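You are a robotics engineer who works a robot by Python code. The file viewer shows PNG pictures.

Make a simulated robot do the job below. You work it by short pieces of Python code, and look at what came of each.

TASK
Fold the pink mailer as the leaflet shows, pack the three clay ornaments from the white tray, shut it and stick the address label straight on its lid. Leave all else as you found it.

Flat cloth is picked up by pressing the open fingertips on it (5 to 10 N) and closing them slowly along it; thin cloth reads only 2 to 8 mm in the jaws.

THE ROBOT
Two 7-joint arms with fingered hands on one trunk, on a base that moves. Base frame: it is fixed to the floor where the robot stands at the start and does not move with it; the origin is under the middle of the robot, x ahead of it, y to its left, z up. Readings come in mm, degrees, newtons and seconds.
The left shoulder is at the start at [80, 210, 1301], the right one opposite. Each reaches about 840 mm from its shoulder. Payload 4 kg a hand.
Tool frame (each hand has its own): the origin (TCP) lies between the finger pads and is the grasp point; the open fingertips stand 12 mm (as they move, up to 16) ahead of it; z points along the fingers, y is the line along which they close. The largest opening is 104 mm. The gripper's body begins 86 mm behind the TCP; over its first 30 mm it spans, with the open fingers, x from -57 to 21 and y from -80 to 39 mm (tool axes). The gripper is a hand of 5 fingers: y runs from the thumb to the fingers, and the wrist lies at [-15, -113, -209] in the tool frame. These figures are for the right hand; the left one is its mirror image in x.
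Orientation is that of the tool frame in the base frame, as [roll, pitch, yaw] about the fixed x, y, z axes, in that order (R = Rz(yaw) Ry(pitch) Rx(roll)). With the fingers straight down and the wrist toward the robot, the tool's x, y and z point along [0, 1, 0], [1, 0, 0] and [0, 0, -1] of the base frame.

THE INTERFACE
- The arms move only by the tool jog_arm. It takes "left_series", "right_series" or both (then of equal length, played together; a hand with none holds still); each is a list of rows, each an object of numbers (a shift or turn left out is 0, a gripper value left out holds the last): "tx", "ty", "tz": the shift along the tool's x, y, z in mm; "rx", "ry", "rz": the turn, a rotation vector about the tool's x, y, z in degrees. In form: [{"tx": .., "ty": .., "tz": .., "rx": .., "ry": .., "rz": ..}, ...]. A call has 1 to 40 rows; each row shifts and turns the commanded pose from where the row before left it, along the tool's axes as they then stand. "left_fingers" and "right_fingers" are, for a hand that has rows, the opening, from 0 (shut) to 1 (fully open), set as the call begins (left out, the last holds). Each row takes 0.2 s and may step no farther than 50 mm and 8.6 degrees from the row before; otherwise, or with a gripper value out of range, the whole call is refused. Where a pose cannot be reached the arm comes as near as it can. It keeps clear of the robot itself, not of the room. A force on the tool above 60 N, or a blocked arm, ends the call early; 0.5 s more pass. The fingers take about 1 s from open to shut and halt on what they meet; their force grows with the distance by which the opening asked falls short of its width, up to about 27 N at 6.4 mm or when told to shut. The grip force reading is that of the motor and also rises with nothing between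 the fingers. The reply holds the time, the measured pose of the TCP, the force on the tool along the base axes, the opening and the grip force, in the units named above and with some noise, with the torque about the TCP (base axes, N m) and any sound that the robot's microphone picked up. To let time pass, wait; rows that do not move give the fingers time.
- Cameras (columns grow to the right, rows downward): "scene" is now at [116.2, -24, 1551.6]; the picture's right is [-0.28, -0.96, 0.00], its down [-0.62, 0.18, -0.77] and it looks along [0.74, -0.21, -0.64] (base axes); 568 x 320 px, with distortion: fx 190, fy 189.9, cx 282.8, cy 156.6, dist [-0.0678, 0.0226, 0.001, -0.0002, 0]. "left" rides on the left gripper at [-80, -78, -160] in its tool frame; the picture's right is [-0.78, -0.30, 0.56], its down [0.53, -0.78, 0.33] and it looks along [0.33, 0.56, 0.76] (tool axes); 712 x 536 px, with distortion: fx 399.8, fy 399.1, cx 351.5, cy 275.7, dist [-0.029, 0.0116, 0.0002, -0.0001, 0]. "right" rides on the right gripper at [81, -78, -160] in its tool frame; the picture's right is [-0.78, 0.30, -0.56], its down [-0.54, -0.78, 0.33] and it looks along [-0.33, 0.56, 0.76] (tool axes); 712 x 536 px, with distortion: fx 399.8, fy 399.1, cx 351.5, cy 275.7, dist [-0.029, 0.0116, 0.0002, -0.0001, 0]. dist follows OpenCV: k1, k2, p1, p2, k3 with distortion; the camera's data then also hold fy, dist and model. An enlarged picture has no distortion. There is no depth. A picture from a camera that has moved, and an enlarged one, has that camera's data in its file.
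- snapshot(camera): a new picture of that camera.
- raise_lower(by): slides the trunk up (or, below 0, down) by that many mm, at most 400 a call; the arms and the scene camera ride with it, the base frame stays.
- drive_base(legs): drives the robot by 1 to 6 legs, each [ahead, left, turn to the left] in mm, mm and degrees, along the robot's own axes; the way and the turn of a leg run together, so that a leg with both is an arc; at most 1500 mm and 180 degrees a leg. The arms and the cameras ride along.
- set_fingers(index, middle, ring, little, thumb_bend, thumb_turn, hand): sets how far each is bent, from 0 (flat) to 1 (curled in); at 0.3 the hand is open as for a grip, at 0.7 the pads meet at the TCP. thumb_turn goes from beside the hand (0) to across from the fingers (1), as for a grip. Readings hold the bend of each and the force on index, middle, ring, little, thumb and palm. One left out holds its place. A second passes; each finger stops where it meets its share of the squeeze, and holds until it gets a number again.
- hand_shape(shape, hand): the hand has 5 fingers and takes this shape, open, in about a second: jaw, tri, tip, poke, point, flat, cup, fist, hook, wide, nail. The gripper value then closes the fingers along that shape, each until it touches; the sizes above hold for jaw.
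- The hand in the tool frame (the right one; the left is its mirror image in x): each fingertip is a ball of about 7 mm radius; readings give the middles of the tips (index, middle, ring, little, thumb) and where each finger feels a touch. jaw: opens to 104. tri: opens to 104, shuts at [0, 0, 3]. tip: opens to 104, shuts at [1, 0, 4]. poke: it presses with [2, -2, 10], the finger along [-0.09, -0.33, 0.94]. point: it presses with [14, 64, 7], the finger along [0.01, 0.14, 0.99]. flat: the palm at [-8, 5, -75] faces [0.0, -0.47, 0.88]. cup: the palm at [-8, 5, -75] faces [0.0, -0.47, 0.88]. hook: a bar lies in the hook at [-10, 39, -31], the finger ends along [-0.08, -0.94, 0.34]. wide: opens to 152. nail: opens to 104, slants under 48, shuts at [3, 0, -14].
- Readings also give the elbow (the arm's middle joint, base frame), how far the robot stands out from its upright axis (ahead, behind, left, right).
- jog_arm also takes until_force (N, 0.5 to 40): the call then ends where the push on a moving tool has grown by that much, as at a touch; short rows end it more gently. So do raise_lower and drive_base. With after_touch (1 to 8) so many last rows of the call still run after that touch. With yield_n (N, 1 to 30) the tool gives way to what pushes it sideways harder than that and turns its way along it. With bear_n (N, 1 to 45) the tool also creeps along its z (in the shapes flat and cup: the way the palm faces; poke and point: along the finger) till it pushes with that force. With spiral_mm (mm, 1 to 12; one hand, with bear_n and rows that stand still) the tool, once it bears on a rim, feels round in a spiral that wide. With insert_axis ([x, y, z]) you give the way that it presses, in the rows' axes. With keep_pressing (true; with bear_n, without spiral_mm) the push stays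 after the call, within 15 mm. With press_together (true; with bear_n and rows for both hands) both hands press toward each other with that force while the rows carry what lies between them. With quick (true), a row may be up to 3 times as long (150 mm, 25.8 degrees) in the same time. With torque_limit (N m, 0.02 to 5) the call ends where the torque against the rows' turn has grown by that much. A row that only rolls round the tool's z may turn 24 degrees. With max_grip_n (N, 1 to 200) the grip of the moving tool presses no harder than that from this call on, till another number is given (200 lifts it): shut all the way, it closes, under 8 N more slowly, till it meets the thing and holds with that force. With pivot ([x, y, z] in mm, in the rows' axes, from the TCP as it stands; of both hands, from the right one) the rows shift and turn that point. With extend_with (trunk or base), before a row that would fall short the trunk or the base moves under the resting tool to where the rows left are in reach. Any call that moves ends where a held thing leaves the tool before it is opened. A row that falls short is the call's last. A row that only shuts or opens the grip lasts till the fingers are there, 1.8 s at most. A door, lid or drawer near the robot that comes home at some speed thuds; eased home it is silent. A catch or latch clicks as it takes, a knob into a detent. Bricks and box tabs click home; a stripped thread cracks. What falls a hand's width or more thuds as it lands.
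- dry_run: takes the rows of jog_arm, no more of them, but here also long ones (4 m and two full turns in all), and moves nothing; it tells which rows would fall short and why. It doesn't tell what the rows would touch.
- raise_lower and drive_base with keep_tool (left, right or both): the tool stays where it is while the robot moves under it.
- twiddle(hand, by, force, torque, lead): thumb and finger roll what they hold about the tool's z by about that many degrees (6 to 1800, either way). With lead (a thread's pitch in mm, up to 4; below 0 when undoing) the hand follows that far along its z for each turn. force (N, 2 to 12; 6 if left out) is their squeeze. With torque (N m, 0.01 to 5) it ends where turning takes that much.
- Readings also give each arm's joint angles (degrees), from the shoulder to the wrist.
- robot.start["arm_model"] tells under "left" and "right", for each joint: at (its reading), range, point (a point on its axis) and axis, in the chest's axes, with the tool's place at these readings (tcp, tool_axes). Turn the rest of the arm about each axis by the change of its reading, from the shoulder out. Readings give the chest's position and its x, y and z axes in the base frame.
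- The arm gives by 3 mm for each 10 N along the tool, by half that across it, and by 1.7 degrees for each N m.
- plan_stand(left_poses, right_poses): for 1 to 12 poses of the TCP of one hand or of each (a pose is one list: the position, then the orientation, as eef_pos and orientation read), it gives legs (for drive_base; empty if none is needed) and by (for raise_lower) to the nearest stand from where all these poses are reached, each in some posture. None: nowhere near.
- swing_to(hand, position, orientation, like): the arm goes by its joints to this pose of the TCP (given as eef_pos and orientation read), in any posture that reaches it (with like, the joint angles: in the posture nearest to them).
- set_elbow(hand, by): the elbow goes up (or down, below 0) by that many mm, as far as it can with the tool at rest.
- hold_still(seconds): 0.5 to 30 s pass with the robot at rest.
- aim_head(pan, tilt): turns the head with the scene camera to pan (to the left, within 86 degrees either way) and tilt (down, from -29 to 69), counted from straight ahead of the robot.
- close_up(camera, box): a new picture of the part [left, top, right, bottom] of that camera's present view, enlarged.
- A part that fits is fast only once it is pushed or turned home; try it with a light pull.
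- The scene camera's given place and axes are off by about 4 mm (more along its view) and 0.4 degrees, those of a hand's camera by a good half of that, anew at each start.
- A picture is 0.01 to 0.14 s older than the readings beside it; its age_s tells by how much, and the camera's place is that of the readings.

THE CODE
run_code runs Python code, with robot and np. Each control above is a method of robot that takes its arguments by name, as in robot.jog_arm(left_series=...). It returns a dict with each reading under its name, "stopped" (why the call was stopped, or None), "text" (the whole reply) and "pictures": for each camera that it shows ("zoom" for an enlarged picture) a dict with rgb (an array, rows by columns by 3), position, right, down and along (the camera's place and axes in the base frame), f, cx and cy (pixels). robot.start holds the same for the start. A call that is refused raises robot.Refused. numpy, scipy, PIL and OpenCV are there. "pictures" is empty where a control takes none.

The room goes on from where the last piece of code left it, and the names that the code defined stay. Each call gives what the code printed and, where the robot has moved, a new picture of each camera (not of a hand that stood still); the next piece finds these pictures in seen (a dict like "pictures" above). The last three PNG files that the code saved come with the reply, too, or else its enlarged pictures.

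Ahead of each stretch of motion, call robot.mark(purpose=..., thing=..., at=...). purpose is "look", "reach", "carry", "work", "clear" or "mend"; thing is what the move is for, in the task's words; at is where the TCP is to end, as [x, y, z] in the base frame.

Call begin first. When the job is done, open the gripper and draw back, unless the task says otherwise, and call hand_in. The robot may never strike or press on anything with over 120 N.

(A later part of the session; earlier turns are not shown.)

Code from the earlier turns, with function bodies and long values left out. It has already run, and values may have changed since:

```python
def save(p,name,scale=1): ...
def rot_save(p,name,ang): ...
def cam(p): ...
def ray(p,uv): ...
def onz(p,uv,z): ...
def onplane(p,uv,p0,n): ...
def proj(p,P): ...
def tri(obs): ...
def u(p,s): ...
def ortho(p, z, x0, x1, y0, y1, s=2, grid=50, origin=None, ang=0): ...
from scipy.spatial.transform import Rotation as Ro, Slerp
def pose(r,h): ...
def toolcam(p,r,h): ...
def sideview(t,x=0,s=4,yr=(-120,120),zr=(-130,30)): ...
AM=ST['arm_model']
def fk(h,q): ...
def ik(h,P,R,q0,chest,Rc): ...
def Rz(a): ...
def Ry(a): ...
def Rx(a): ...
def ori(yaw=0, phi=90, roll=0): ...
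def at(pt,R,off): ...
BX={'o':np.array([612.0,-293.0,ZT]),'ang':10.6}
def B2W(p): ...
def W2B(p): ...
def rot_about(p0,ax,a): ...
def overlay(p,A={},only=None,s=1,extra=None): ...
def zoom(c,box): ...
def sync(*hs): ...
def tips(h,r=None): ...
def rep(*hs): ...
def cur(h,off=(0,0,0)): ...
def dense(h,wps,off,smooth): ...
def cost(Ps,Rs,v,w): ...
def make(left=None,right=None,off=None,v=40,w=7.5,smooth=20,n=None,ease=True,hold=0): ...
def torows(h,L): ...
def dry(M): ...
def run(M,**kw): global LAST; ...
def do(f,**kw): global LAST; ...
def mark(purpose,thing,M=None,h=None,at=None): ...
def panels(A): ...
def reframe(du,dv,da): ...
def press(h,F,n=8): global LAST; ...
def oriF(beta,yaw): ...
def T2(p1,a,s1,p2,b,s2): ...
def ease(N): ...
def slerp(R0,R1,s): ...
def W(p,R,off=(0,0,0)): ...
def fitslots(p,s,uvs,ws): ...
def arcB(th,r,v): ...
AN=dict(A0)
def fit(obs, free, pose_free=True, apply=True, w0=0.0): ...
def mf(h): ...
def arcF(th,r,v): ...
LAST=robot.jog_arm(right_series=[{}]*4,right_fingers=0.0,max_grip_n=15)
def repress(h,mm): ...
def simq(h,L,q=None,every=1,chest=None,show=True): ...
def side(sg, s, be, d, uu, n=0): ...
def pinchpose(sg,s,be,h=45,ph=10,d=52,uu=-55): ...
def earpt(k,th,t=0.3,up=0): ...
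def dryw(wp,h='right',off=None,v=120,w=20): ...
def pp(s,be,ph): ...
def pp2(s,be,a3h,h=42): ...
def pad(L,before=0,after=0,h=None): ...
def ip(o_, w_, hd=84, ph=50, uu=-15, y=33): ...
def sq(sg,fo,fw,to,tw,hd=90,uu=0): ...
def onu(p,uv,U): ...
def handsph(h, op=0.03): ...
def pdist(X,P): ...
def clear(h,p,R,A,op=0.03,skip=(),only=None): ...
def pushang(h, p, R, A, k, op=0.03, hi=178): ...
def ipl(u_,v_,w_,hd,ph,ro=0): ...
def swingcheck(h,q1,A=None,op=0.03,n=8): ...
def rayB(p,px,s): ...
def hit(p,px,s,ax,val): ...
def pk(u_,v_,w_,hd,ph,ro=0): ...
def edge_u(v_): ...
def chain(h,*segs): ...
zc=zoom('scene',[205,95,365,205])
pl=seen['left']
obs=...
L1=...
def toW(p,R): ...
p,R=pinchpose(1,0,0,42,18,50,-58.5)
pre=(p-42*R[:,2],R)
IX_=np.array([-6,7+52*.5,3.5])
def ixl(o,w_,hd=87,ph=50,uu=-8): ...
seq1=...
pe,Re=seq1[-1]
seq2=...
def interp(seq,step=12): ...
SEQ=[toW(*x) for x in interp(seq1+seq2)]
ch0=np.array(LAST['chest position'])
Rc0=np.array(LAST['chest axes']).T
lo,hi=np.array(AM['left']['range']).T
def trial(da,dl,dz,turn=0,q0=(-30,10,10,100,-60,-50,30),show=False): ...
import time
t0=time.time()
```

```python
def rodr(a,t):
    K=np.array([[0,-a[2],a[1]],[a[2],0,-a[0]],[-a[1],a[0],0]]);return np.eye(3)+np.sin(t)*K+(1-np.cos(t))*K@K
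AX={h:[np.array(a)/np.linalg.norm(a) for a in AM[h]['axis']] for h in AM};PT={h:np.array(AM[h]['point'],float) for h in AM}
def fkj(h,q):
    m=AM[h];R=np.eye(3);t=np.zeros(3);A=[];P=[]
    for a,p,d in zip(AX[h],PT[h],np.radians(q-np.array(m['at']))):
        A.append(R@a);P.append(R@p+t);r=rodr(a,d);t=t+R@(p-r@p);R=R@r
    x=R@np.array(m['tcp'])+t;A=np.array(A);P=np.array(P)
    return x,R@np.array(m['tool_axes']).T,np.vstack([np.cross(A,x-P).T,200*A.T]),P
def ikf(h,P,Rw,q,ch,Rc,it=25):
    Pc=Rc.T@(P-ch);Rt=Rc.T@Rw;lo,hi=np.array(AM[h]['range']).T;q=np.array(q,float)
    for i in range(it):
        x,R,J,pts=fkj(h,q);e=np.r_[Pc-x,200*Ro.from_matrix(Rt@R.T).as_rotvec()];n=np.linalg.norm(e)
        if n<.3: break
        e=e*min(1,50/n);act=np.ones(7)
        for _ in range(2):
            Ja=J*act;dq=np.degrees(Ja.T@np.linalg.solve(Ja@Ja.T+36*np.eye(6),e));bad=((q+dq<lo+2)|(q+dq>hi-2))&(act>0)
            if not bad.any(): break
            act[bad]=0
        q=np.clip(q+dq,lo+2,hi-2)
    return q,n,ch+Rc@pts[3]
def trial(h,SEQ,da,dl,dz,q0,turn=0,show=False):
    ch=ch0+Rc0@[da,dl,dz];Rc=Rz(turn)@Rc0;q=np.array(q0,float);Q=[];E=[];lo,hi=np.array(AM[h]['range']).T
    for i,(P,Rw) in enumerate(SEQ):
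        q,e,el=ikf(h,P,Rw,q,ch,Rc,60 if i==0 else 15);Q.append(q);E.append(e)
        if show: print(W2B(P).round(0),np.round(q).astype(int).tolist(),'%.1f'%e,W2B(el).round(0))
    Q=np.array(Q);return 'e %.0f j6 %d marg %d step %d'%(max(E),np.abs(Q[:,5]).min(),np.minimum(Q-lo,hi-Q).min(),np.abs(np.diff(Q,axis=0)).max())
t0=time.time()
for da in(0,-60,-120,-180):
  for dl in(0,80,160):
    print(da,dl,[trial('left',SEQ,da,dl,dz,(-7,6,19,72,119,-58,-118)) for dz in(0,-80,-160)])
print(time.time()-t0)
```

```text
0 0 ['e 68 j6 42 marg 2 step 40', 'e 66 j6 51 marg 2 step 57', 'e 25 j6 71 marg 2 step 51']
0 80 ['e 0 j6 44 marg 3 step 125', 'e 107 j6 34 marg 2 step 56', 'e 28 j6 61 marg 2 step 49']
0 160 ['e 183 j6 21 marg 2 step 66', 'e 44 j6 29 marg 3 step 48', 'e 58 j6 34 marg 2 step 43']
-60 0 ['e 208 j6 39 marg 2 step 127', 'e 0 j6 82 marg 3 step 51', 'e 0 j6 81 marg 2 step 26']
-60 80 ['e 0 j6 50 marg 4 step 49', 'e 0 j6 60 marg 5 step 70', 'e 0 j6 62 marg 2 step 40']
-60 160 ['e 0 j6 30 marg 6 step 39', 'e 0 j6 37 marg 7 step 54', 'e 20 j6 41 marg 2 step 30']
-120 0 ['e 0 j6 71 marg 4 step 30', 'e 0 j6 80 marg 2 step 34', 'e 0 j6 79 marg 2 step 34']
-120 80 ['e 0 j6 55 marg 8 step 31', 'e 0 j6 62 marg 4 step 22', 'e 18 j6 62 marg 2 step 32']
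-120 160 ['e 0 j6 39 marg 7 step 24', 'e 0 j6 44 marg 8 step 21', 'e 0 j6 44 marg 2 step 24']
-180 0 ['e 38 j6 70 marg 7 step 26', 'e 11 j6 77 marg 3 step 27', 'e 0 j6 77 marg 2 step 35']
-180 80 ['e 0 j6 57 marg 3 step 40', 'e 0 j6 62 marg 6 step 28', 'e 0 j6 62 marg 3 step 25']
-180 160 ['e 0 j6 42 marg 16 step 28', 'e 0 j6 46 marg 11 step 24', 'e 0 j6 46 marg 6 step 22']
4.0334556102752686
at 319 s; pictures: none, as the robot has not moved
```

```python
print(trial('left',SEQ,-140,130,-40,(-7,6,19,72,119,-58,-118),show=True))
def pkr(u_,v_,w_,hd,ph,ro=0):
    R=ori(hd,ph,ro);return (np.array([u_,v_,w_],float)-R@np.array([1.5,-2,3]),R)
for nm,ps in dict(hold0=[(np.array([8,-45,100.]),ori(0,88)),(np.array([8,-45,11.]),ori(0,88))],hold20=[(np.array([8,-45,100.]),ori(20,88)),(np.array([8,-45,11.]),ori(20,88))],hold90=[(np.array([5,-35,11.]),ori(90,88))],poke=[pkr(-50,108,75,5,57)]).items():
    for st in((-140,130,-40),(-120,100,-40)):
        print(nm,st,trial('right',[toW(*x) for x in ps],*st,(20,30,0,80,0,-80,-20),show=True))
```

```text
[-88. 264.  14.] [-5, -6, 21, 75, 125, -67, -123] 0.0 [-532.  365.   57.]
[-58. 237.   1.] [-7, -1, 19, 69, 126, -64, -128] 0.0 [-504.  362.   53.]
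[-59. 235.  23.] [-7, -3, 19, 81, 114, -58, -121] 0.1 [-517.  364.   54.]
[-58. 230.  44.] [-9, -4, 19, 91, 100, -53, -112] 0.2 [-521.  366.   55.]
[-58. 221.  64.] [-11, -3, 18, 100, 83, -50, -101] 0.2 [-517.  367.   55.]
[-59. 208.  82.] [-13, -1, 16, 107, 63, -51, -89] 0.2 [-505.  366.   53.]
[-58. 193.  97.] [-16, 3, 13, 112, 44, -55, -78] 0.2 [-484.  361.   52.]
[-59. 175. 109.] [-20, 9, 9, 114, 27, -61, -70] 0.2 [-457.  351.   53.]
[-59. 155. 119.] [-24, 15, 5, 114, 12, -69, -65] 0.2 [-428.  335.   58.]
[-59. 152. 118.] [-27, 19, 1, 112, 2, -76, -65] 0.0 [-410.  324.   63.]
[-59. 148. 117.] [-29, 23, -2, 109, -7, -82, -66] 0.0 [-395.  311.   69.]
[-58. 157. 101.] [-30, 24, -5, 105, -15, -85, -69] 0.0 [-392.  309.   71.]
[-58. 162.  87.] [-30, 23, -6, 103, -18, -84, -70] 0.0 [-396.  311.   69.]
[-58. 163.  72.] [-31, 23, -8, 99, -23, -85, -70] 0.0 [-397.  311.   69.]
[-78. 148.  85.] [-34, 24, -10, 101, -24, -89, -68] 0.0 [-396.  304.   71.]
[-97. 134.  98.] [-37, 25, -11, 102, -26, -93, -66] 0.0 [-393.  296.   73.]
[-100.  148.  101.] [-34, 22, -6, 109, -17, -91, -64] 0.0 [-404.  309.   67.]
[-103.  163.  103.] [-31, 19, -1, 115, -7, -88, -62] 0.1 [-416.  321.   62.]
[-106.  177.  106.] [-27, 15, 4, 120, 5, -85, -61] 0.1 [-431.  334.   58.]
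[-109.  192.  109.] [-23, 11, 10, 122, 19, -81, -60] 0.1 [-447.  345.   55.]
[-112.  206.  112.] [-18, 7, 15, 123, 33, -78, -60] 0.1 [-465.  353.   53.]
[-114.  221.  114.] [-14, 3, 20, 121, 47, -75, -61] 0.1 [-483.  358.   52.]
[-117.  235.  117.] [-11, 0, 24, 119, 61, -73, -62] 0.1 [-500.  361.   53.]
[-120.  250.  120.] [-8, -3, 27, 115, 74, -71, -63] 0.1 [-515.  362.   54.]
[-91. 256. 110.] [-6, 11, 31, 102, 73, -87, -68] 0.0 [-443.  348.   55.]
[-62. 262. 100.] [-2, 23, 30, 87, 69, -98, -74] 0.0 [-379.  346.   70.]
[-33. 269.  90.] [3, 35, 27, 70, 65, -106, -82] 0.2 [-324.  356.   96.]
[ -3. 275.  79.] [9, 47, 23, 48, 61, -110, -92] 0.0 [-274.  377.  134.]
[ -3. 244.  72.] [5, 45, 23, 50, 61, -106, -91] 0.0 [-281.  363.  128.]
[ -3. 202.  85.] [-1, 44, 23, 54, 62, -103, -87] 0.0 [-286.  343.  124.]
[ -3. 164.  96.] [-5, 44, 23, 57, 62, -99, -84] 0.0 [-289.  328.  124.]
[ -3. 132.  96.] [-9, 44, 22, 57, 62, -95, -83] 0.0 [-292.  316.  123.]
[ -2. 115.  87.] [-10, 46, 19, 55, 57, -94, -81] 0.0 [-285.  311.  130.]
[-0. 98. 77.] [-12, 48, 15, 53, 53, -92, -80] 0.0 [-277.  304.  140.]
[-0. 97. 45.] [-12, 47, 15, 49, 53, -89, -84] 0.0 [-282.  306.  134.]
[ -0. 101.  40.] [-12, 48, 11, 51, 46, -90, -79] 0.0 [-277.  305.  139.]
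[  0. 106.  34.] [-13, 50, 7, 51, 39, -90, -75] 0.0 [-271.  302.  146.]
[  0. 109.  28.] [-14, 52, 4, 50, 35, -91, -72] 0.0 [-266.  298.  152.]
e 0 j6 50 marg 5 step 21
[  8. -45. 100.] [1, 38, -5, 91, 2, -89, 1] 0.0 [-336.  -69.  104.]
[  8. -45.  11.] [1, 28, -5, 85, 2, -74, 1] 0.0 [-380.  -66.   79.]
hold0 (-140, 130, -40) e 0 j6 74 marg 25 step 14
[  8. -45. 100.] [-2, 35, -7, 95, 0, -91, 6] 0.0 [-327.  -91.   97.]
[  8. -45.  11.] [-2, 25, -7, 90, -1, -76, 6] 0.0 [-375.  -91.   73.]
hold0 (-120, 100, -40) e 0 j6 75 marg 23 step 15
[  8. -45. 100.] [6, 40, -3, 87, 18, -90, -19] 0.2 [-328.  -83.  110.]
[  8. -45.  11.] [6, 31, -3, 82, 18, -76, -24] 0.0 [-370.  -77.   85.]
hold20 (-140, 130, -40) e 0 j6 76 marg 24 step 13
[  8. -45. 100.] [3, 37, -5, 92, 16, -91, -15] 0.0 [-321. -104.  101.]
[  8. -45.  11.] [3, 27, -5, 87, 16, -77, -19] 0.0 [-367. -100.   77.]
hold20 (-120, 100, -40) e 0 j6 76 marg 23 step 14
[  5. -35.  11.] [11, 56, -9, 40, 47, -99, -93] 0.3 [-274. -116.  168.]
Traceback (most recent call last):
  File "code192", line 7, in <module>
    print(nm,st,trial('right',[toW(*x) for x in ps],*st,(20,30,0,80,0,-80,-20),show=True))
                ~~~~~^^^^^^^^^^^^^^^^^^^^^^^^^^^^^^^^^^^^^^^^^^^^^^^^^^^^^^^^^^^^^^^^^^^^
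  File "code191", line 28, in trial
    Q=np.array(Q);return 'e %.0f j6 %d marg %d step %d'%(max(E),np.abs(Q[:,5]).min(),np.minimum(Q-lo,hi-Q).min(),np.abs(np.diff(Q,axis=0)).max())
                                                                                                                 ~~~~~~~~~~~~~~~~~~~~~~~~~~~~~^^
ValueError: zero-size array to reduction operation maximum which has no identity
at 319 s; pictures: none, as the robot has not moved
```

```python
print(trial('left',SEQ,-145,150,0,(-7,6,19,72,119,-58,-118),turn=3))
pr_,Rr=cur('right')
M=make(right=[(pr_+[0,0,12],Rr),(pr_+[0,0,75],Rr),(pr_+[-25,5,135],Rr)],v=30,smooth=12)
M['right']=pad(M['right'],2,0,'right')
mark('clear','right side wall of the mailer',M)
run(M,right_fingers=0.4)
zc=zoom('scene',[235,120,345,200]);save(zc,'c.png',2)
```

```text
e 0 j6 42 marg 12 step 24
t 322.5 stopped None ["right joints allow a turn about the tool's z of: [70.0, -240.0]"]
  right tcp [ -31.9 -105.   162.6] err [ 0.3  0.2 -1.9] 0.6 F [-0.3  0.4  0.2] w 41.3 ff [0.0, 0.1, 0.1, 0.0, 0.0, 0.2] q [43, 60, -65, 96, -86, 94, 125]
    idx [-42.4 -78.1 159.7] mid [-25.4 -76.  159.2] thumb [ -27.  -134.1  158.7]
at 323 s; pictures: scene, right, c.png
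```

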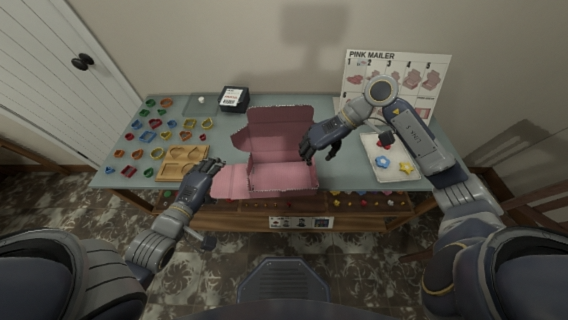

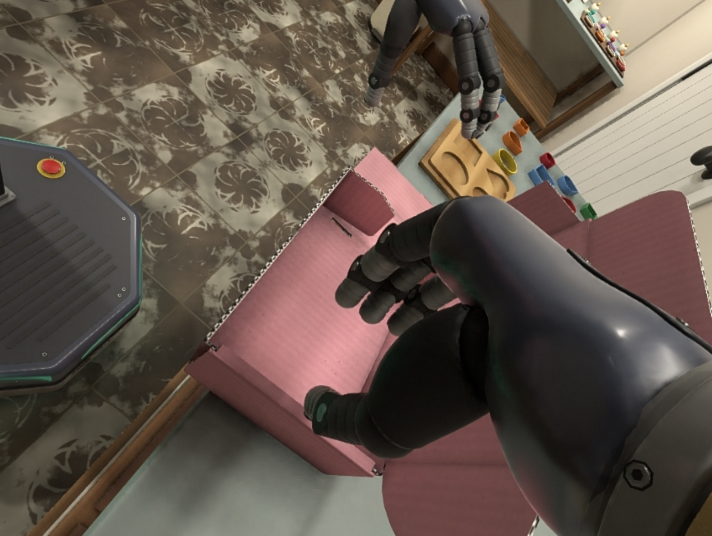

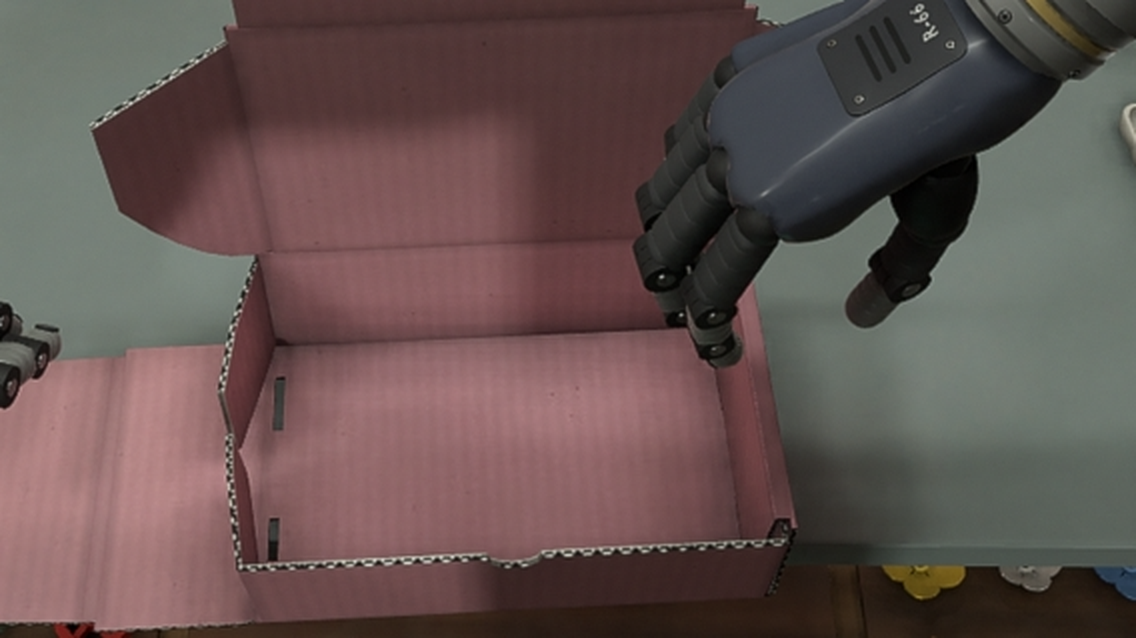

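```python
ZT1=zoom('scene',[355,125,425,190]);save(ZT1,'a.png',1.6)
ZL1=zoom('scene',[212,80,256,116]);save(ZL1,'b.png',1.6)
mark('reach','left side panel of the mailer',at=B2W(pre[0]))
do('drive_base',legs=[[-145,150,3]]);sync('left');sync('right');rep()
print(LAST['robot x, y, heading'],W2B(np.array(LAST['chest position'])))
```

```text
t 327.9 stopped None []
  left tcp [-208.3  367.3  110.7] err [0. 0. 0.] 0.0 F [-0.6  0.6  0.1] w 96.2 ff [0.1, 0.1, 0.1, 0.1, 0.1, 0.1] q [-38, -54, 29, 132, 12, -8, 12]
    idx [-164.6  348.9  144.6] mid [-157.3  365.   142.9] thumb [-253.4  379.4   73.6]
  right tcp [-164.6   68.4  162. ] err [0. 0. 0.] 0.0 F [-0.2 -0.6  0. ] w 41.3 ff [0.1, 0.1, 0.0, 0.0, 0.0, 0.0] q [43, 60, -65, 96, -86, 94, 125]
    idx [-176.4   94.8  159.2] mid [-159.6   97.8  158.6] thumb [-158.2   39.6  158. ]
[-92.2, -273.6, 13.3] [-576.   175.1  392. ]
at 328 s; pictures: scene, right, left, a.png, b.png
```

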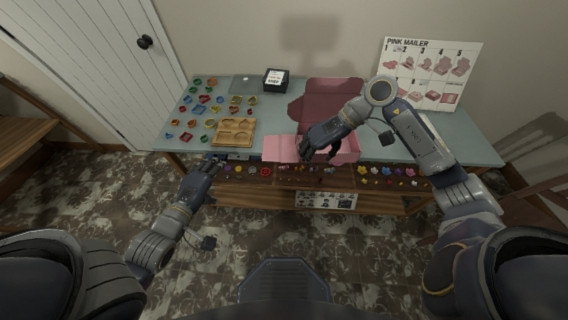

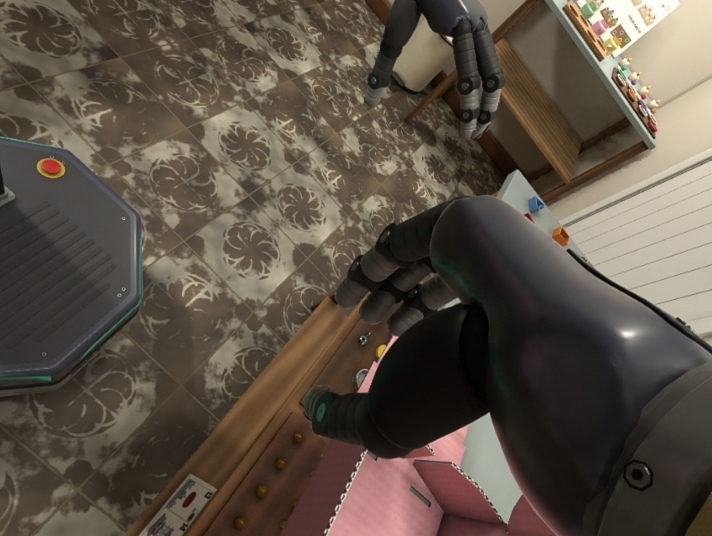

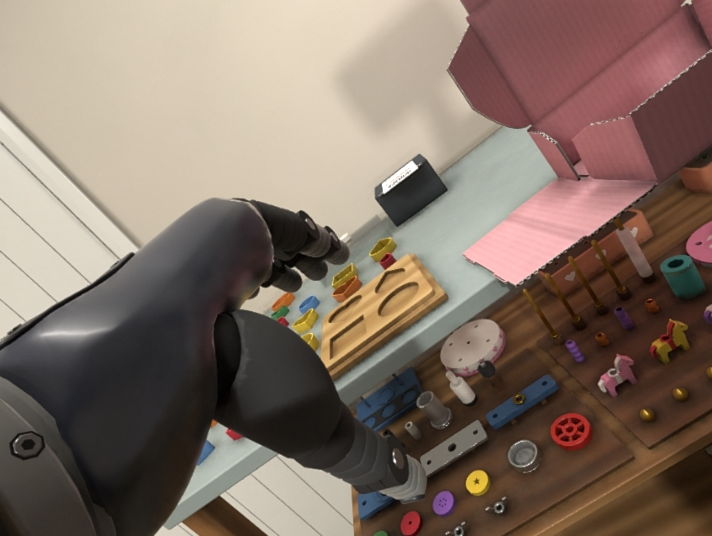

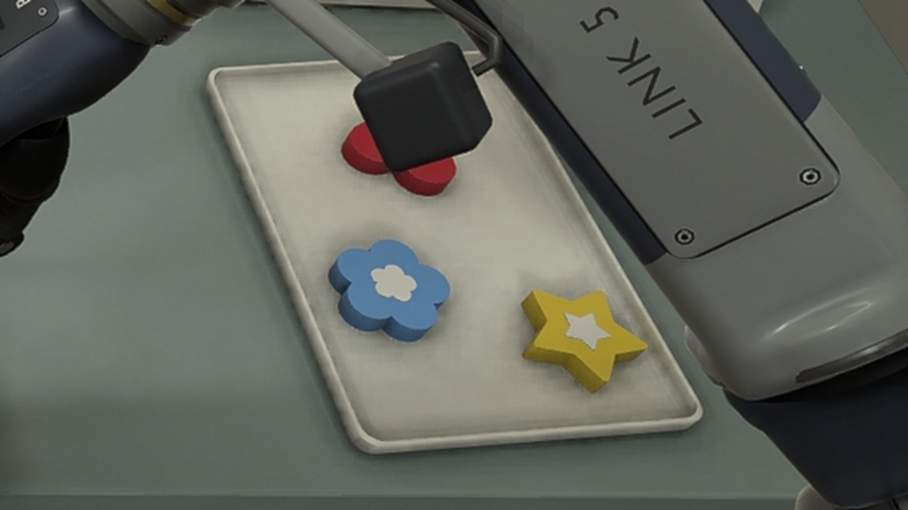

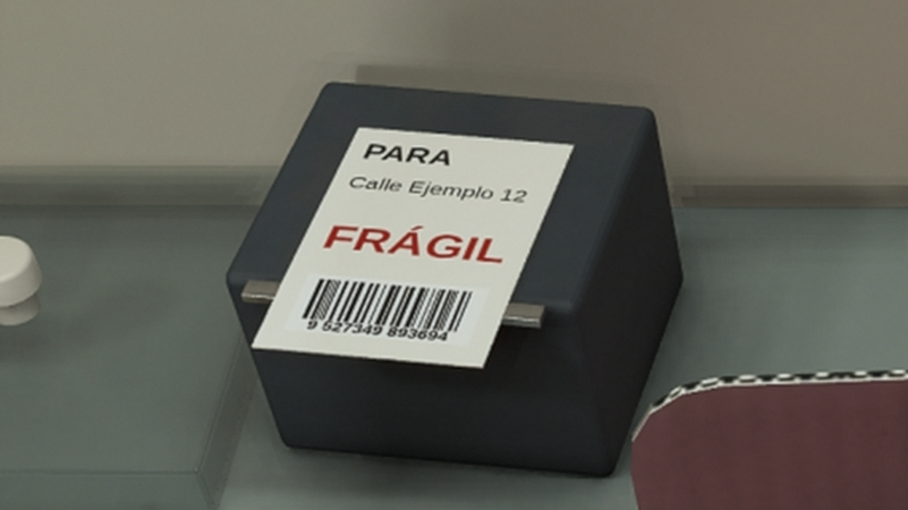

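```python
ch0=np.array(LAST['chest position']);Rc0=np.array(LAST['chest axes']).T
tR=toW(np.array([-30,-45,135.]),ori(5,85))
qR,e,el=ikf('right',*tR,np.array([5,40,-10,95,0,-90,0.]),ch0,Rc0,60);print(qR.round(),e)
swingcheck('right',qR,AN,0.4,12)
p,R=pinchpose(1,0,0,42,18,50,-58.5)
tL=toW(p-85*R[:,2],R)
qL,e,el=ikf('left',*tL,np.array([-5,-8,20,85,120,-67,-120.]),ch0,Rc0,60);print(qL.round(),e,W2B(el))
swingcheck('left',qL,AN,1.0,12)
```

```text
[ 10.  30.  -6. 102.   9. -90.  -6.] 0.002169133515579446
0.0 [-168.   70.  162.] [('f', (108.1, 16)), ('fl', (110.0, 16))]
0.09 [-137.  149.  228.] [('f', (145.1, 32)), ('fl', (147.1, 32))]
0.18 [-105.  192.  318.] [('wl', (180.3, 32)), ('tuck', (183.5, 34))]
0.27 [-70. 193. 409.] [('tuck', (188.6, 34)), ('wl', (221.7, 34))]
0.36 [-30. 154. 481.] [('tuck', (192.1, 52)), ('lid', (225.8, 52))]
0.45 [ 13.  90. 516.] [('tuck', (193.7, 52)), ('lid', (226.9, 52))]
0.55 [ 53.  18. 506.] [('tuck', (180.9, 36)), ('lid', (226.6, 52))]
0.64 [ 81. -42. 455.] [('tuck', (136.1, 34)), ('lid', (197.6, 36))]
0.73 [ 90. -79. 375.] [('tuck', (65.7, 32)), ('lid', (128.6, 34))]
0.82 [ 75. -88. 284.] [('tuck', (16.7, 32)), ('lid', (48.6, 32))]
0.91 [ 33. -73. 199.] [('tuck', (6.4, 2)), ('lid', (10.0, 1))]
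1.0 [-30. -45. 135.] [('f', (54.0, 32)), ('lid', (54.7, 28))]
[  -4.   -6.   20.   70.  125.  -72. -127.] 0.003691597872856871 [-550.8  383.    96.3]
0.0 [-212.  368.  113.] [('table', (66.1, 32)), ('s2l', (191.8, 0))]
0.09 [-214.  385.   60.] [('table', (19.4, 32)), ('s2l', (163.9, 0))]
0.18 [-221.  389.   11.] [('table', (-22.5, 32)), ('s2l', (150.2, 0))]
0.27 [-230.  381.  -29.] [('table', (-57.5, 32)), ('s2l', (145.3, 2))]
0.36 [-236.  363.  -58.] [('table', (-84.2, 32)), ('s2l', (139.3, 2))]
0.45 [-237.  340.  -76.] [('table', (-102.4, 32)), ('s2l', (131.4, 4))]
0.55 [-231.  315.  -82.] [('table', (-112.0, 32)), ('s2l', (118.8, 12))]
0.64 [-218.  292.  -76.] [('table', (-113.0, 32)), ('s2l', (96.3, 26))]
0.73 [-198.  276.  -61.] [('table', (-105.6, 32)), ('s2l', (69.7, 26))]
0.82 [-173.  269.  -37.] [('table', (-90.2, 32)), ('s2l', (47.5, 24))]
0.91 [-146.  274.   -6.] [('table', (-67.2, 32)), ('s2l', (50.1, 16))]
1.0 [-119.  291.   27.] [('table', (-67.6, 52)), ('s2l', (77.5, 32))]
at 328 s; pictures: none, as the robot has not moved
```

```python
tR=toW(np.array([-95,-40,140.]),ori(5,82))
qR,e,el=ikf('right',*tR,np.array([5,40,-10,95,0,-90,0.]),ch0,Rc0,60);print(qR.round(),e)
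swingcheck('right',qR,AN,0.4,12)
tL=toW(np.array([-140,300,60.]),ori(-38,28))
qL,e,el=ikf('left',*tL,np.array([-5,-8,20,85,120,-67,-120.]),ch0,Rc0,60);print(qL.round(),e,W2B(el))
swingcheck('left',qL,AN,1.0,12)
def eul(Rw): return Ro.from_matrix(Rw).as_euler('xyz',degrees=True).round(2).tolist()
```

```text
[ 12.  18.  -6. 118.   9. -92.  -7.] 0.0025785421295419957
0.0 [-168.   70.  162.] [('f', (108.1, 16)), ('fl', (110.0, 16))]
0.09 [-145.  154.  230.] [('f', (149.4, 32)), ('fl', (151.3, 32))]
0.18 [-123.  200.  322.] [('tuck', (196.1, 52)), ('wl', (196.8, 32))]
0.27 [-96. 200. 416.] [('tuck', (204.9, 52)), ('lid', (236.0, 52))]
0.36 [-64. 159. 488.] [('tuck', (213.0, 52)), ('lid', (243.2, 52))]
0.45 [-27.  93. 522.] [('tuck', (220.3, 52)), ('lid', (249.3, 52))]
0.55 [  8.  22. 509.] [('tuck', (202.1, 36)), ('lid', (254.6, 52))]
0.64 [ 32. -36. 457.] [('tuck', (152.1, 34)), ('lid', (210.5, 34))]
0.73 [ 37. -71. 376.] [('tuck', (84.1, 32)), ('lid', (140.1, 32))]
0.82 [ 18. -78. 286.] [('tuck', (43.7, 0)), ('lid', (87.8, 32))]
0.91 [-28. -65. 204.] [('tuck', (68.4, 2)), ('lid', (70.1, 2))]
1.0 [-95. -40. 140.] [('f', (62.9, 0)), ('s1r', (77.0, 16))]
[  -5.  -17.   19.   92.  117.  -56. -114.] 0.0009676315734145983 [-606.   389.4  111.8]
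0.0 [-212.  368.  113.] [('table', (66.1, 32)), ('s2l', (191.8, 0))]
0.09 [-213.  379.   77.] [('table', (34.7, 32)), ('s2l', (170.9, 0))]
0.18 [-217.  382.   44.] [('table', (6.2, 32)), ('s2l', (155.0, 0))]
0.27 [-221.  377.   17.] [('table', (-18.0, 32)), ('s2l', (142.6, 0))]
0.36 [-223.  366.   -4.] [('table', (-37.1, 32)), ('s2l', (131.5, 0))]
0.45 [-223.  350.  -18.] [('table', (-50.5, 32)), ('s2l', (120.2, 0))]
0.55 [-218.  333.  -23.] [('table', (-57.9, 32)), ('s2l', (107.9, 0))]
0.64 [-209.  316.  -20.] [('table', (-59.1, 32)), ('s2l', (93.4, 8))]
0.73 [-196.  302.  -10.] [('table', (-54.0, 32)), ('s2l', (79.6, 8))]
0.82 [-179.  294.    8.] [('table', (-42.6, 32)), ('s2l', (75.2, 16))]
0.91 [-160.  293.   32.] [('table', (-25.1, 32)), ('s2l', (87.1, 8))]
1.0 [-140.  300.   60.] [('table', (-1.9, 32)), ('s2l', (103.7, 32))]
at 328 s; pictures: none, as the robot has not moved
```

```python
def swingdev(h,q1,n=15):
    q0=np.array(LAST[h+'_joint angles']);P=np.array([W2B(ch0+Rc0@fkj(h,q0+(q1-q0)*s)[0]) for s in np.linspace(0,1,n)])
    d=P[-1]-P[0];t=np.clip((P-P[0])@d/(d@d),0,1);return round(np.linalg.norm(P-P[0]-t[:,None]*d,axis=1).max()),round(min(P[0,2],P[-1,2])-P[:,2].min()),P[:,0].max().round()
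for pos in([-110,-30,150],[-90,-20,200],[-80,0,240]):
  for hd,ph in((10,45),(25,45),(10,35),(40,45)):
    tR=toW(np.array(pos,float),ori(hd,ph));qR,e,el=ikf('right',*tR,np.array([5,0,-10,115,0,-50,0.]),ch0,Rc0,60)
    print(pos,hd,ph,qR.round().astype(int).tolist(),round(e,1),swingdev('right',qR))
for pos,o in (([-140,300,60],(-38,28)),([-140,300,60],(-30,45)),([-150,310,40],(-30,45)),([-140,300,90],(-25,50))):
    tL=toW(np.array(pos,float),ori(*o));qL,e,el=ikf('left',*tL,np.array([-5,-8,20,85,100,-67,-100.]),ch0,Rc0,60)
    print(pos,o,qL.round().astype(int).tolist(),round(e,1),swingdev('left',qL))
```

```text
[-110, -30, 150] 10 45 [7, -17, 8, 124, 47, -34, -43] 0.0 (339, 0, np.float64(-32.0))
[-110, -30, 150] 25 45 [14, -8, 13, 117, 68, -58, -61] 0.1 (365, 0, np.float64(7.0))
[-110, -30, 150] 10 35 [-29, -27, 31, 119, 84, -9, -70] 0.2 (352, 0, np.float64(-49.0))
[-110, -30, 150] 40 45 [20, 4, 14, 107, 76, -79, -67] 0.0 (378, 0, np.float64(48.0))
[-90, -20, 200] 10 45 [12, -7, 0, 128, 32, -44, -27] 0.0 (335, 0, np.float64(-30.0))
[-90, -20, 200] 25 45 [18, 1, 6, 121, 58, -62, -47] 0.1 (338, 0, np.float64(6.0))
[-90, -20, 200] 10 35 [3, -14, 8, 124, 52, -27, -46] 0.0 (338, 0, np.float64(-38.0))
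[-90, -20, 200] 40 45 [22, 11, 9, 110, 72, -79, -56] 0.0 (341, 0, np.float64(44.0))
[-80, 0, 240] 10 45 [10, 2, -5, 130, 20, -52, -14] 0.0 (311, 0, np.float64(-31.0))
[-80, 0, 240] 25 45 [17, 8, 2, 124, 50, -64, -35] 0.2 (310, 0, np.float64(-1.0))
[-80, 0, 240] 10 35 [8, -7, -2, 128, 32, -33, -27] 0.0 (305, 0, np.float64(-43.0))
[-80, 0, 240] 40 45 [21, 17, 5, 114, 67, -79, -46] 0.0 (312, 0, np.float64(38.0))
[-140, 300, 60] (-38, 28) [-1, -17, 16, 92, 115, -57, -113] 0.0 (118, 85, np.float64(-140.0))
[-140, 300, 60] (-30, 45) [-7, -22, 14, 109, 85, -36, -84] 0.0 (59, 31, np.float64(-140.0))
[-150, 310, 40] (-30, 45) [-4, -24, 14, 106, 92, -39, -92] 0.1 (66, 30, np.float64(-150.0))
[-140, 300, 90] (-25, 50) [-8, -22, 11, 119, 58, -33, -55] 0.0 (35, 22, np.float64(-140.0))
at 328 s; pictures: none, as the robot has not moved
```

```python
def simf(h,L,q=None,every=1,show=True):
    q=np.array(LAST[h+'_joint angles']) if q is None else np.array(q,float);ch=np.array(LAST['chest position']);Rc=np.array(LAST['chest axes']).T;Q=[]
    for i,(P,Rw) in enumerate(L):
        q,e,el=ikf(h,P,Rw,q,ch,Rc);Q.append(q)
        if show and (i%every==0 or i==len(L)-1): print(i,W2B(P).round(0),np.round(q).astype(int).tolist(),'e %.1f'%e,'elbow',W2B(el).round(0))
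    return Q
M=make(right=[(np.array([-110,20,160.]),ori(15,42))],v=40,w=8.3)
Q=simf('right',M['right'])
```

```text
0 [-162.   66.  162.] [46, 59, -65, 97, -87, 92, 126] e 0.0 elbow [-338. -229.  228.]
1 [-157.   62.  162.] [51, 55, -65, 101, -90, 88, 128] e 0.0 elbow [-363. -232.  211.]
2 [-153.   58.  162.] [56, 50, -65, 105, -93, 84, 130] e 0.0 elbow [-389. -231.  193.]
3 [-148.   54.  161.] [61, 45, -65, 108, -97, 80, 132] e 0.0 elbow [-415. -224.  174.]
4 [-144.   50.  161.] [66, 39, -67, 112, -102, 77, 133] e 0.0 elbow [-443. -211.  154.]
5 [-139.   46.  161.] [72, 33, -69, 115, -107, 73, 134] e 0.0 elbow [-469. -189.  135.]
6 [-134.   42.  161.] [78, 25, -72, 118, -112, 70, 134] e 0.1 elbow [-495. -156.  116.]
7 [-130.   37.  161.] [87, 14, -76, 121, -118, 69, 131] e 0.0 elbow [-516. -105.  100.]
8 [-125.   33.  161.] [100, -9, -78, 123, -128, 78, 119] e 0.0 elbow [-510.   20.   96.]
9 [-120.   29.  160.] [95, -23, -65, 124, -132, 77, 111] e 0.1 elbow [-508.   92.  119.]
10 [-116.   25.  160.] [91, -32, -57, 125, -132, 72, 105] e 0.3 elbow [-515.  133.  143.]
11 [-112.   22.  160.] [88, -38, -53, 124, -130, 66, 100] e 0.1 elbow [-521.  160.  164.]
12 [-110.   20.  160.] [87, -41, -51, 124, -129, 63, 98] e 0.0 elbow [-524.  171.  174.]
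at 328 s; pictures: none, as the robot has not moved
```

```python
for pos in([-90,-90,170],[-70,-110,190],[-100,-120,160]):
  for hd,ph in((-10,30),(-20,35),(-25,45),(-10,45),(-15,55)):
    tR=toW(np.array(pos,float),ori(hd,ph));qR,e,el=ikf('right',*tR,np.array([15,0,-25,120,-70,-25,80.]),ch0,Rc0,60)
    print(pos,hd,ph,qR.round().astype(int).tolist(),round(e,1),swingdev('right',qR),W2B(el).round())
```

```text
[-90, -90, 170] -10 30 [7, -20, 2, 117, -58, -1, 58] 0.1 (232, 0, np.float64(-47.0)) [-618.  -19.  116.]
[-90, -90, 170] -20 35 [18, -18, -17, 120, -64, -20, 57] 0.0 (235, 0, np.float64(-35.0)) [-605.   -6.  112.]
[-90, -90, 170] -25 45 [16, -10, -22, 123, -49, -42, 41] 0.0 (278, 0, np.float64(-25.0)) [-570.  -22.  100.]
[-90, -90, 170] -10 45 [5, -12, 3, 125, -2, -31, 3] 0.0 (321, 0, np.float64(-36.0)) [-583.  -25.  103.]
[-90, -90, 170] -15 55 [17, -3, -13, 127, -13, -52, 10] 0.0 (327, 0, np.float64(-21.0)) [-537.  -28.   93.]
[-70, -110, 190] -10 30 [-17, -15, 25, 117, -21, -7, 27] 0.0 (300, 0, np.float64(-40.0)) [-592.  -53.  106.]
[-70, -110, 190] -20 35 [17, -11, -13, 120, -45, -22, 39] 0.0 (266, 0, np.float64(-25.0)) [-573.  -16.  101.]
[-70, -110, 190] -25 45 [18, -3, -20, 122, -39, -45, 33] 0.0 (297, 0, np.float64(-13.0)) [-535.  -30.   93.]
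[-70, -110, 190] -10 45 [13, -4, 0, 124, 6, -37, -6] 0.0 (334, 0, np.float64(-22.0)) [-542.  -24.   94.]
[-70, -110, 190] -15 55 [21, 5, -13, 125, -7, -58, 7] 0.0 (338, 0, np.float64(-8.0)) [-497.  -40.   91.]
[-100, -120, 160] -10 30 [1, -21, 13, 116, -57, 4, 62] 0.1 (229, 0, np.float64(-50.0)) [-626.  -27.  119.]
[-100, -120, 160] -20 35 [17, -20, -8, 119, -56, -13, 52] 0.1 (235, 0, np.float64(-39.0)) [-615.   -2.  116.]
[-100, -120, 160] -25 45 [17, -14, -14, 124, -41, -35, 35] 0.0 (276, 0, np.float64(-30.0)) [-586.  -13.  105.]
[-100, -120, 160] -10 45 [-6, -15, 21, 124, 11, -28, -5] 0.0 (334, 0, np.float64(-39.0)) [-597.  -37.  107.]
[-100, -120, 160] -15 55 [16, -6, -3, 127, -2, -49, 2] 0.2 (335, 0, np.float64(-25.0)) [-550.  -21.   96.]
at 328 s; pictures: none, as the robot has not moved
```

```python
from scipy.optimize import minimize
q0=np.array(LAST['right_joint angles']);lo,hi=np.array(AM['right']['range']).T
def path(q1,n=9):
    out=[fkj('right',q0+(q1-q0)*s) for s in np.linspace(0,1,n)]
    return np.array([W2B(ch0+Rc0@o[0]) for o in out]),np.array([W2B(ch0+Rc0@o[3][3]) for o in out])
def cst(q1):
    P,E=path(q1);d=P[-1]-P[0];t=np.clip((P-P[0])@d/(d@d),0,1);dev=np.linalg.norm(P-P[0]-t[:,None]*d,axis=1).max()
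    return dev+.5*np.linalg.norm(P[-1]-[-90,-60,160])+3*max(0,q1[5]+20)+3*max(0,125-P[:,2].min())+2*max(0,P[:,0].max()+40)+2*max(0,E[-1,1]+35)+.6*max(0,-q1[4]-75)+.3*max(0,q1[6]-90)
best=min((minimize(cst,x,method='Nelder-Mead',options=dict(maxfev=1500,xatol=.3,fatol=.3)) for x in (np.array([18,-18,-17,120,-64,-20,57.]),np.array([30,-10,-35,120,-90,-20,90.]))),key=lambda r:r.fun)
q1=best.x;print(q1.round(),swingdev('right',q1));P,E=path(q1);print(P.round(),E[-1].round())
x,R,_,_=fkj('right',q1);RB=Rz(BX['ang']).T@Rc0@R;print(RB.round(2))
```

```text
[  30.   14.  -80.   90. -107.  -24.   90.] (17, 7, np.float64(-39.0))
[[-168.   70.  162.]
 [-139.  127.  150.]
 [-112.  176.  144.]
 [ -87.  215.  143.]
 [ -65.  243.  145.]
 [ -49.  260.  148.]
 [ -41.  267.  151.]
 [ -40.  264.  152.]
 [ -49.  253.  151.]] [-451.  -86.   99.]
[[-0.3  0.2  0.9]
 [ 0.8  0.5  0.2]
 [-0.5  0.8 -0.3]]
at 328 s; pictures: none, as the robot has not moved
```

```python
for q1 in ([22,-12,-20,120,-80,-20,75],[25,-12,-25,120,-90,-18,85],[25,-10,-30,120,-85,-22,80],[22,-10,-28,120,-70,-25,65],[28,-8,-35,120,-85,-25,80]):
    q1=np.array(q1,float);P,E=path(q1);x,R,_,_=fkj('right',q1);RB=Rz(BX['ang']).T@Rc0@R
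    print(q1,swingdev('right',q1),P[-1].round(),P[:,2].max().round(),E[-1].round(),'z',RB[:,2].round(2),'y',RB[:,1].round(2))
```

```text
[ 22. -12. -20. 120. -80. -20.  75.] (230, 0, np.float64(-29.0)) [ -76. -111.  235.] 356.0 [-577.  -10.  102.] z [ 0.8 -0.3 -0.4] y [ 0.3 -0.2  0.9]
[ 25. -12. -25. 120. -90. -18.  85.] (215, 0, np.float64(-31.0)) [-73. -90. 252.] 340.0 [-576.   -8.  102.] z [ 0.9 -0.3 -0.3] y [ 0.3 -0.2  0.9]
[ 25. -10. -30. 120. -85. -22.  80.] (221, 0, np.float64(-33.0)) [-67. -67. 258.] 348.0 [-567.  -14.   99.] z [ 0.9 -0.2 -0.4] y [ 0.3 -0.2  0.9]
[ 22. -10. -28. 120. -70. -25.  65.] (240, 0, np.float64(-32.0)) [-65. -63. 230.] 365.0 [-568.  -17.   99.] z [ 0.8 -0.2 -0.5] y [ 0.4 -0.2  0.9]
[ 28.  -8. -35. 120. -85. -25.  80.] (219, 0, np.float64(-32.0)) [-63. -64. 271.] 351.0 [-557.  -17.   97.] z [ 0.9 -0.2 -0.3] y [ 0.3 -0.2  0.9]
at 328 s; pictures: none, as the robot has not moved
```

```python
M=make(right=[(np.array([-135,20,150.]),ori(60,62))],v=40,w=8.3)
Q=simf('right',M['right'],every=2);q0=Q[-1]
for q1 in ([22,-12,-20,120,-80,-20,75],[20,-12,-20,122,-60,-28,55],[18,-10,-15,123,-40,-35,38]):
    q1=np.array(q1,float);P,E=path(q1,15);d=P[-1]-P[0];t=np.clip((P-P[0])@d/(d@d),0,1);print(q1,np.linalg.norm(P-P[0]-t[:,None]*d,axis=1).max().round(),P[-1].round(),P.max(0).round(),P.min(0).round())
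```

```text
0 [-162.   65.  161.] [46, 59, -65, 96, -86, 93, 125] e 0.0 elbow [-337. -228.  228.]
2 [-154.   50.  158.] [55, 51, -64, 100, -89, 87, 127] e 0.0 elbow [-384. -232.  196.]
4 [-145.   36.  154.] [64, 42, -64, 104, -92, 82, 129] e 0.0 elbow [-431. -218.  163.]
6 [-137.   23.  151.] [73, 33, -65, 107, -96, 77, 129] e 0.0 elbow [-471. -188.  134.]
7 [-135.   20.  150.] [74, 31, -65, 107, -97, 76, 129] e 0.3 elbow [-479. -179.  129.]
[ 22. -12. -20. 120. -80. -20.  75.] 166.0 [ -76. -111.  235.] [-35.  66. 327.] [-135. -111.  150.]
[ 20. -12. -20. 122. -60. -28.  55.] 199.0 [ -82. -110.  207.] [-40.  72. 353.] [-135. -110.  150.]
[ 18. -10. -15. 123. -40. -35.  38.] 230.0 [ -86. -121.  180.] [-40.  69. 378.] [-135. -121.  150.]
at 328 s; pictures: none, as the robot has not moved
```

```python
mark('reach','floor of the mailer, to hold it down',at=B2W([8,-45,11]))
run(M,right_fingers=0.68)
q1=np.array([22,-12,-20,120,-77,-22,72.]);x,R,_,_=fkj('right',q1)
try:
    do('swing_to',hand='right',position=(ch0+Rc0@x).round(1).tolist(),orientation=eul(Rc0@R),like=q1.tolist());sync('right');rep('right')
except robot.Refused as e: print('refused',e)
```

```text
t 331.4 stopped None ["right joints allow a turn about the tool's z of: [40.0, -360.0]"]
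  right tcp [-138.    21.6  150.3] err [-3.   1.6  0.3] 0.3 F [0.1 0.6 1. ] w 71.1 ff [0.0, 0.0, 0.0, 0.0, 0.1, 0.0] q [75, 30, -66, 108, -97, 77, 129]
    idx [-123.8   58.8  166.2] mid [-109.2   51.2  165.9] thumb [-156.3  -10.5  126.9]
t 335.9 stopped None []
  right tcp [ -78.2 -116.8  228.6] err [0. 0. 0.] 0.0 F [-0.4 -0.4 -0.1] w 71.1 ff [0.0, 0.0, 0.0, 0.0, 0.0, 0.0] q [70, 66, -125, 120, -50, -92, 110]
    idx [ -56.6 -123.3  265. ] mid [ -62.6 -138.5  263.7] thumb [ -91.4 -106.9  188.1]
at 336 s; pictures: scene, right
```

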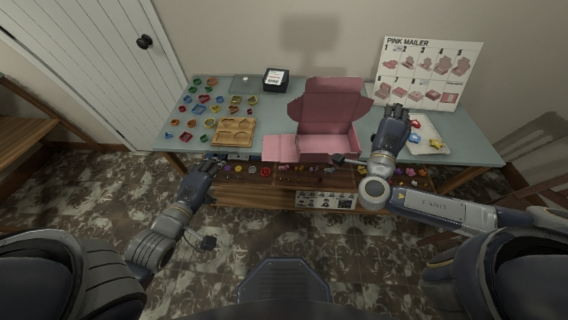

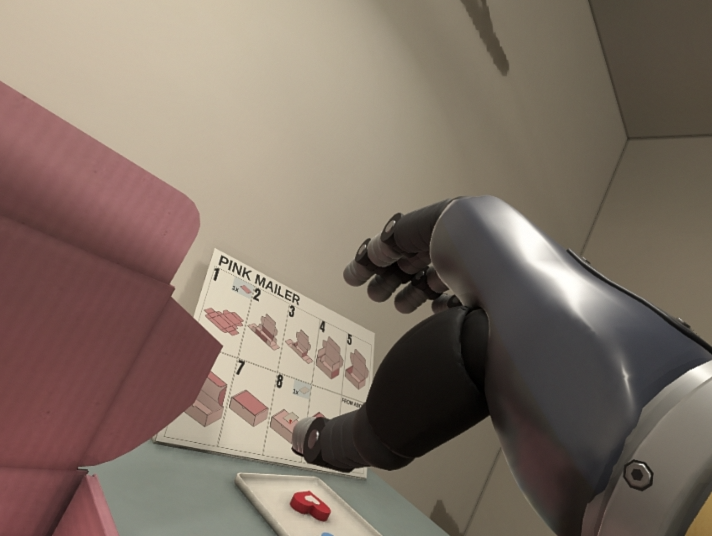

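```python
print(W2B(np.array(LAST['right_elbow'])),LAST['stands out'])
M=make(right=[(np.array([-20,-60,140.]),ori(5,72)),(np.array([6,-45,95.]),ori(10,86)),(np.array([6,-45,20.]),ori(10,88))],v=40,w=8.3)
Q=simf('right',M['right'],every=2)
Q=simf('right',[toW(*x) for x in interp([(np.array([6,-45,20.]),ori(10,88)),(np.array([0,-45,130.]),ori(10,80)),pkr(-50,108,75,5,57)])],q=Q[-1],every=3)
```

```text
[-420.1 -299.8  280.2] [536.0, 270.0, 427.0, 544.0]
0 [ -74. -112.  222.] [70, 68, -124, 121, -46, -88, 109] e 0.0 elbow [-420. -305.  289.]
2 [-57. -96. 197.] [70, 75, -119, 122, -28, -73, 105] e 0.0 elbow [-418. -315.  324.]
4 [-41. -80. 172.] [67, 84, -115, 118, -7, -58, 100] e 0.0 elbow [-403. -317.  369.]
6 [-24. -64. 146.] [60, 95, -115, 109, 17, -41, 92] e 0.1 elbow [-371. -303.  425.]
8 [  0. -48. 104.] [44, 106, -128, 93, 48, -23, 79] e 0.0 elbow [-307. -244.  485.]
10 [  6. -45.  35.] [37, 98, -134, 84, 50, -20, 75] e 0.0 elbow [-276. -226.  445.]
11 [  6. -45.  20.] [37, 95, -134, 82, 49, -20, 76] e 0.0 elbow [-273. -226.  432.]
0 [  6. -45.  20.] [37, 95, -134, 82, 49, -20, 76] e 0.0 elbow [-273. -226.  432.]
3 [ -0. -45. 130.] [47, 108, -125, 97, 45, -23, 80] e 0.0 elbow [-320. -251.  494.]
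6 [-37.  69.  91.] [42, 75, -117, 107, -5, -61, 100] e 0.2 elbow [-298. -245.  321.]
7 [-50. 107.  79.] [36, 66, -119, 105, -17, -71, 104] e 0.1 elbow [-287. -213.  279.]
at 336 s; pictures: none, as the robot has not moved
```

```python
do('set_elbow',hand='right',by=-160);rep('right');print(W2B(np.array(LAST['right_elbow'])))
M=make(right=[(np.array([-20,-60,140.]),ori(5,72)),(np.array([6,-45,95.]),ori(10,86)),(np.array([6,-45,20.]),ori(10,88))],v=40,w=8.3)
Q=simf('right',M['right'],every=2)
zc=zoom('scene',[250,70,375,172]);save(overlay(zc,AN,s=2),'c.png')
```

```text
t 339.8 stopped None []
  right tcp [ -78.4 -115.1  228.8] err [-0.1  1.7  0.2] 0.2 F [-0.3 -0.  -1. ] w 71.1 ff [0.0, 0.0, 0.1, 0.0, 0.0, 0.1] q [106, 26, -124, 120, -71, -50, 86]
    idx [ -56.7 -121.6  265.2] mid [ -62.8 -136.8  263.9] thumb [ -91.5 -105.2  188.3]
[-555.6 -164.2  126. ]
0 [ -74. -112.  222.] [104, 26, -121, 121, -63, -47, 79] e 0.0 elbow [-554. -164.  126.]
2 [-57. -96. 197.] [93, 29, -105, 121, -31, -47, 56] e 0.1 elbow [-529. -182.  132.]
4 [-41. -80. 172.] [78, 41, -92, 118, -3, -53, 46] e 0.1 elbow [-482. -231.  167.]
6 [-24. -64. 146.] [68, 54, -86, 109, 23, -55, 39] e 0.0 elbow [-431. -267.  217.]
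8 [  0. -48. 104.] [56, 63, -85, 93, 43, -57, 31] e 0.0 elbow [-370. -266.  256.]
10 [  6. -45.  35.] [52, 60, -88, 83, 43, -52, 27] e 0.0 elbow [-360. -250.  239.]
11 [  6. -45.  20.] [52, 58, -89, 81, 42, -50, 27] e 0.0 elbow [-361. -247.  234.]
at 341 s; pictures: scene, c.png
```

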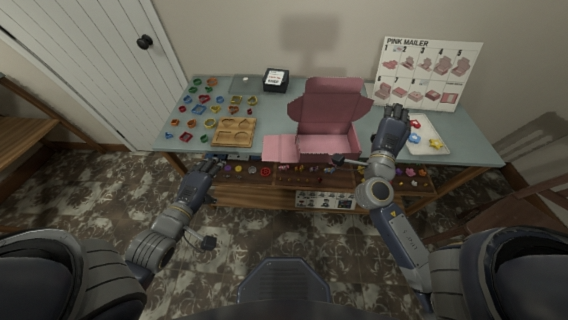

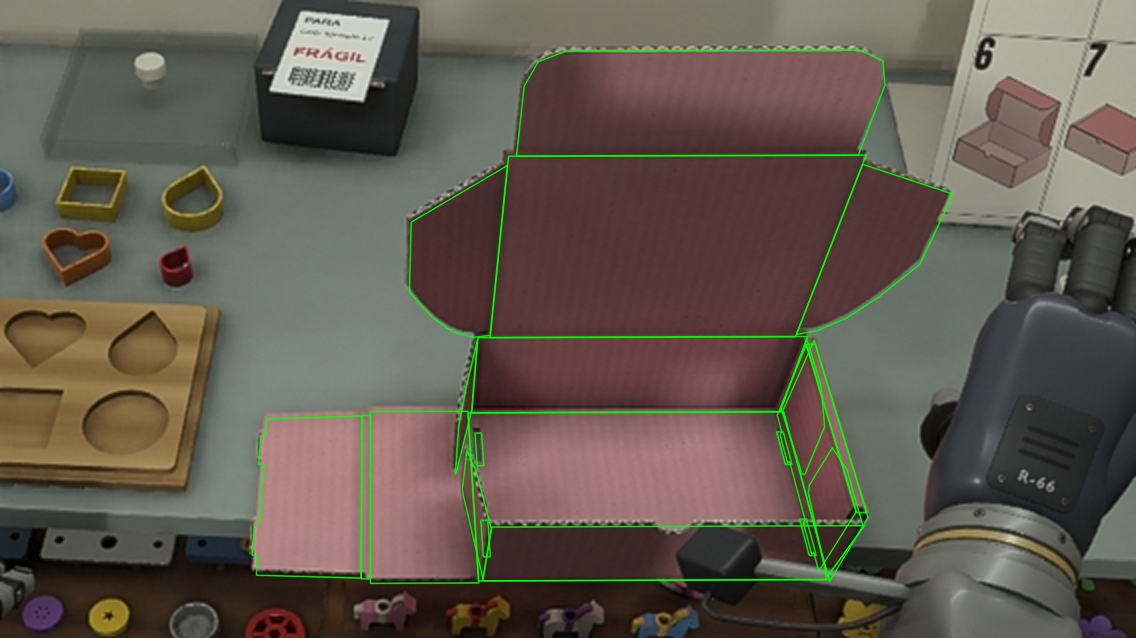

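```python
reframe(1.5,0,0)
for pos,hd in (([6,-45,11],10),([6,-40,11],0),([6,-40,11],20)):
    pH,RH=np.array(pos,float),ori(hd,88)
    print(pos,hd,sorted(clear('right',pH,RH,AN,0.68).items(),key=lambda x:x[1][0])[:6])
    CR,rR=handsph('right',0.68);XR=pH+CR@RH.T;best=[]
    for i,(p,R) in enumerate(interp(seq1+seq2)):
        C,r=handsph('left',0.4);X=p+C@R.T;D=np.linalg.norm(X[:,None]-XR[None],axis=2)-r[:,None]-rR[None];best.append((round(D.min()),i,np.unravel_index(D.argmin(),D.shape)))
    print(sorted(best)[:3])
```

```text
[6, -45, 11] 10 [('base', (-3.5, 32)), ('table', (-1.0, 32)), ('b', (-0.5, 28)), ('lid', (6.1, 28)), ('f', (14.5, 36)), ('s1r', (19.5, 39))]
[(20, 15, (np.int64(39), np.int64(53))), (28, 14, (np.int64(39), np.int64(53))), (37, 11, (np.int64(39), np.int64(53)))]
[6, -40, 11] 0 [('base', (-3.5, 32)), ('table', (-1.0, 32)), ('b', (6.0, 28)), ('lid', (10.9, 28)), ('f', (14.7, 36)), ('s2r', (14.8, 28))]
[(18, 11, (np.int64(39), np.int64(53))), (18, 14, (np.int64(39), np.int64(53))), (19, 15, (np.int64(39), np.int64(53)))]
[6, -40, 11] 20 [('b', (-5.2, 28)), ('base', (-3.5, 32)), ('table', (-1.0, 32)), ('lid', (3.6, 28)), ('f', (15.9, 36)), ('s1r', (25.5, 39))]
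[(25, 15, (np.int64(39), np.int64(53))), (36, 14, (np.int64(39), np.int64(53))), (46, 16, (np.int64(39), np.int64(53)))]
at 341 s; pictures: none, as the robot has not moved
```

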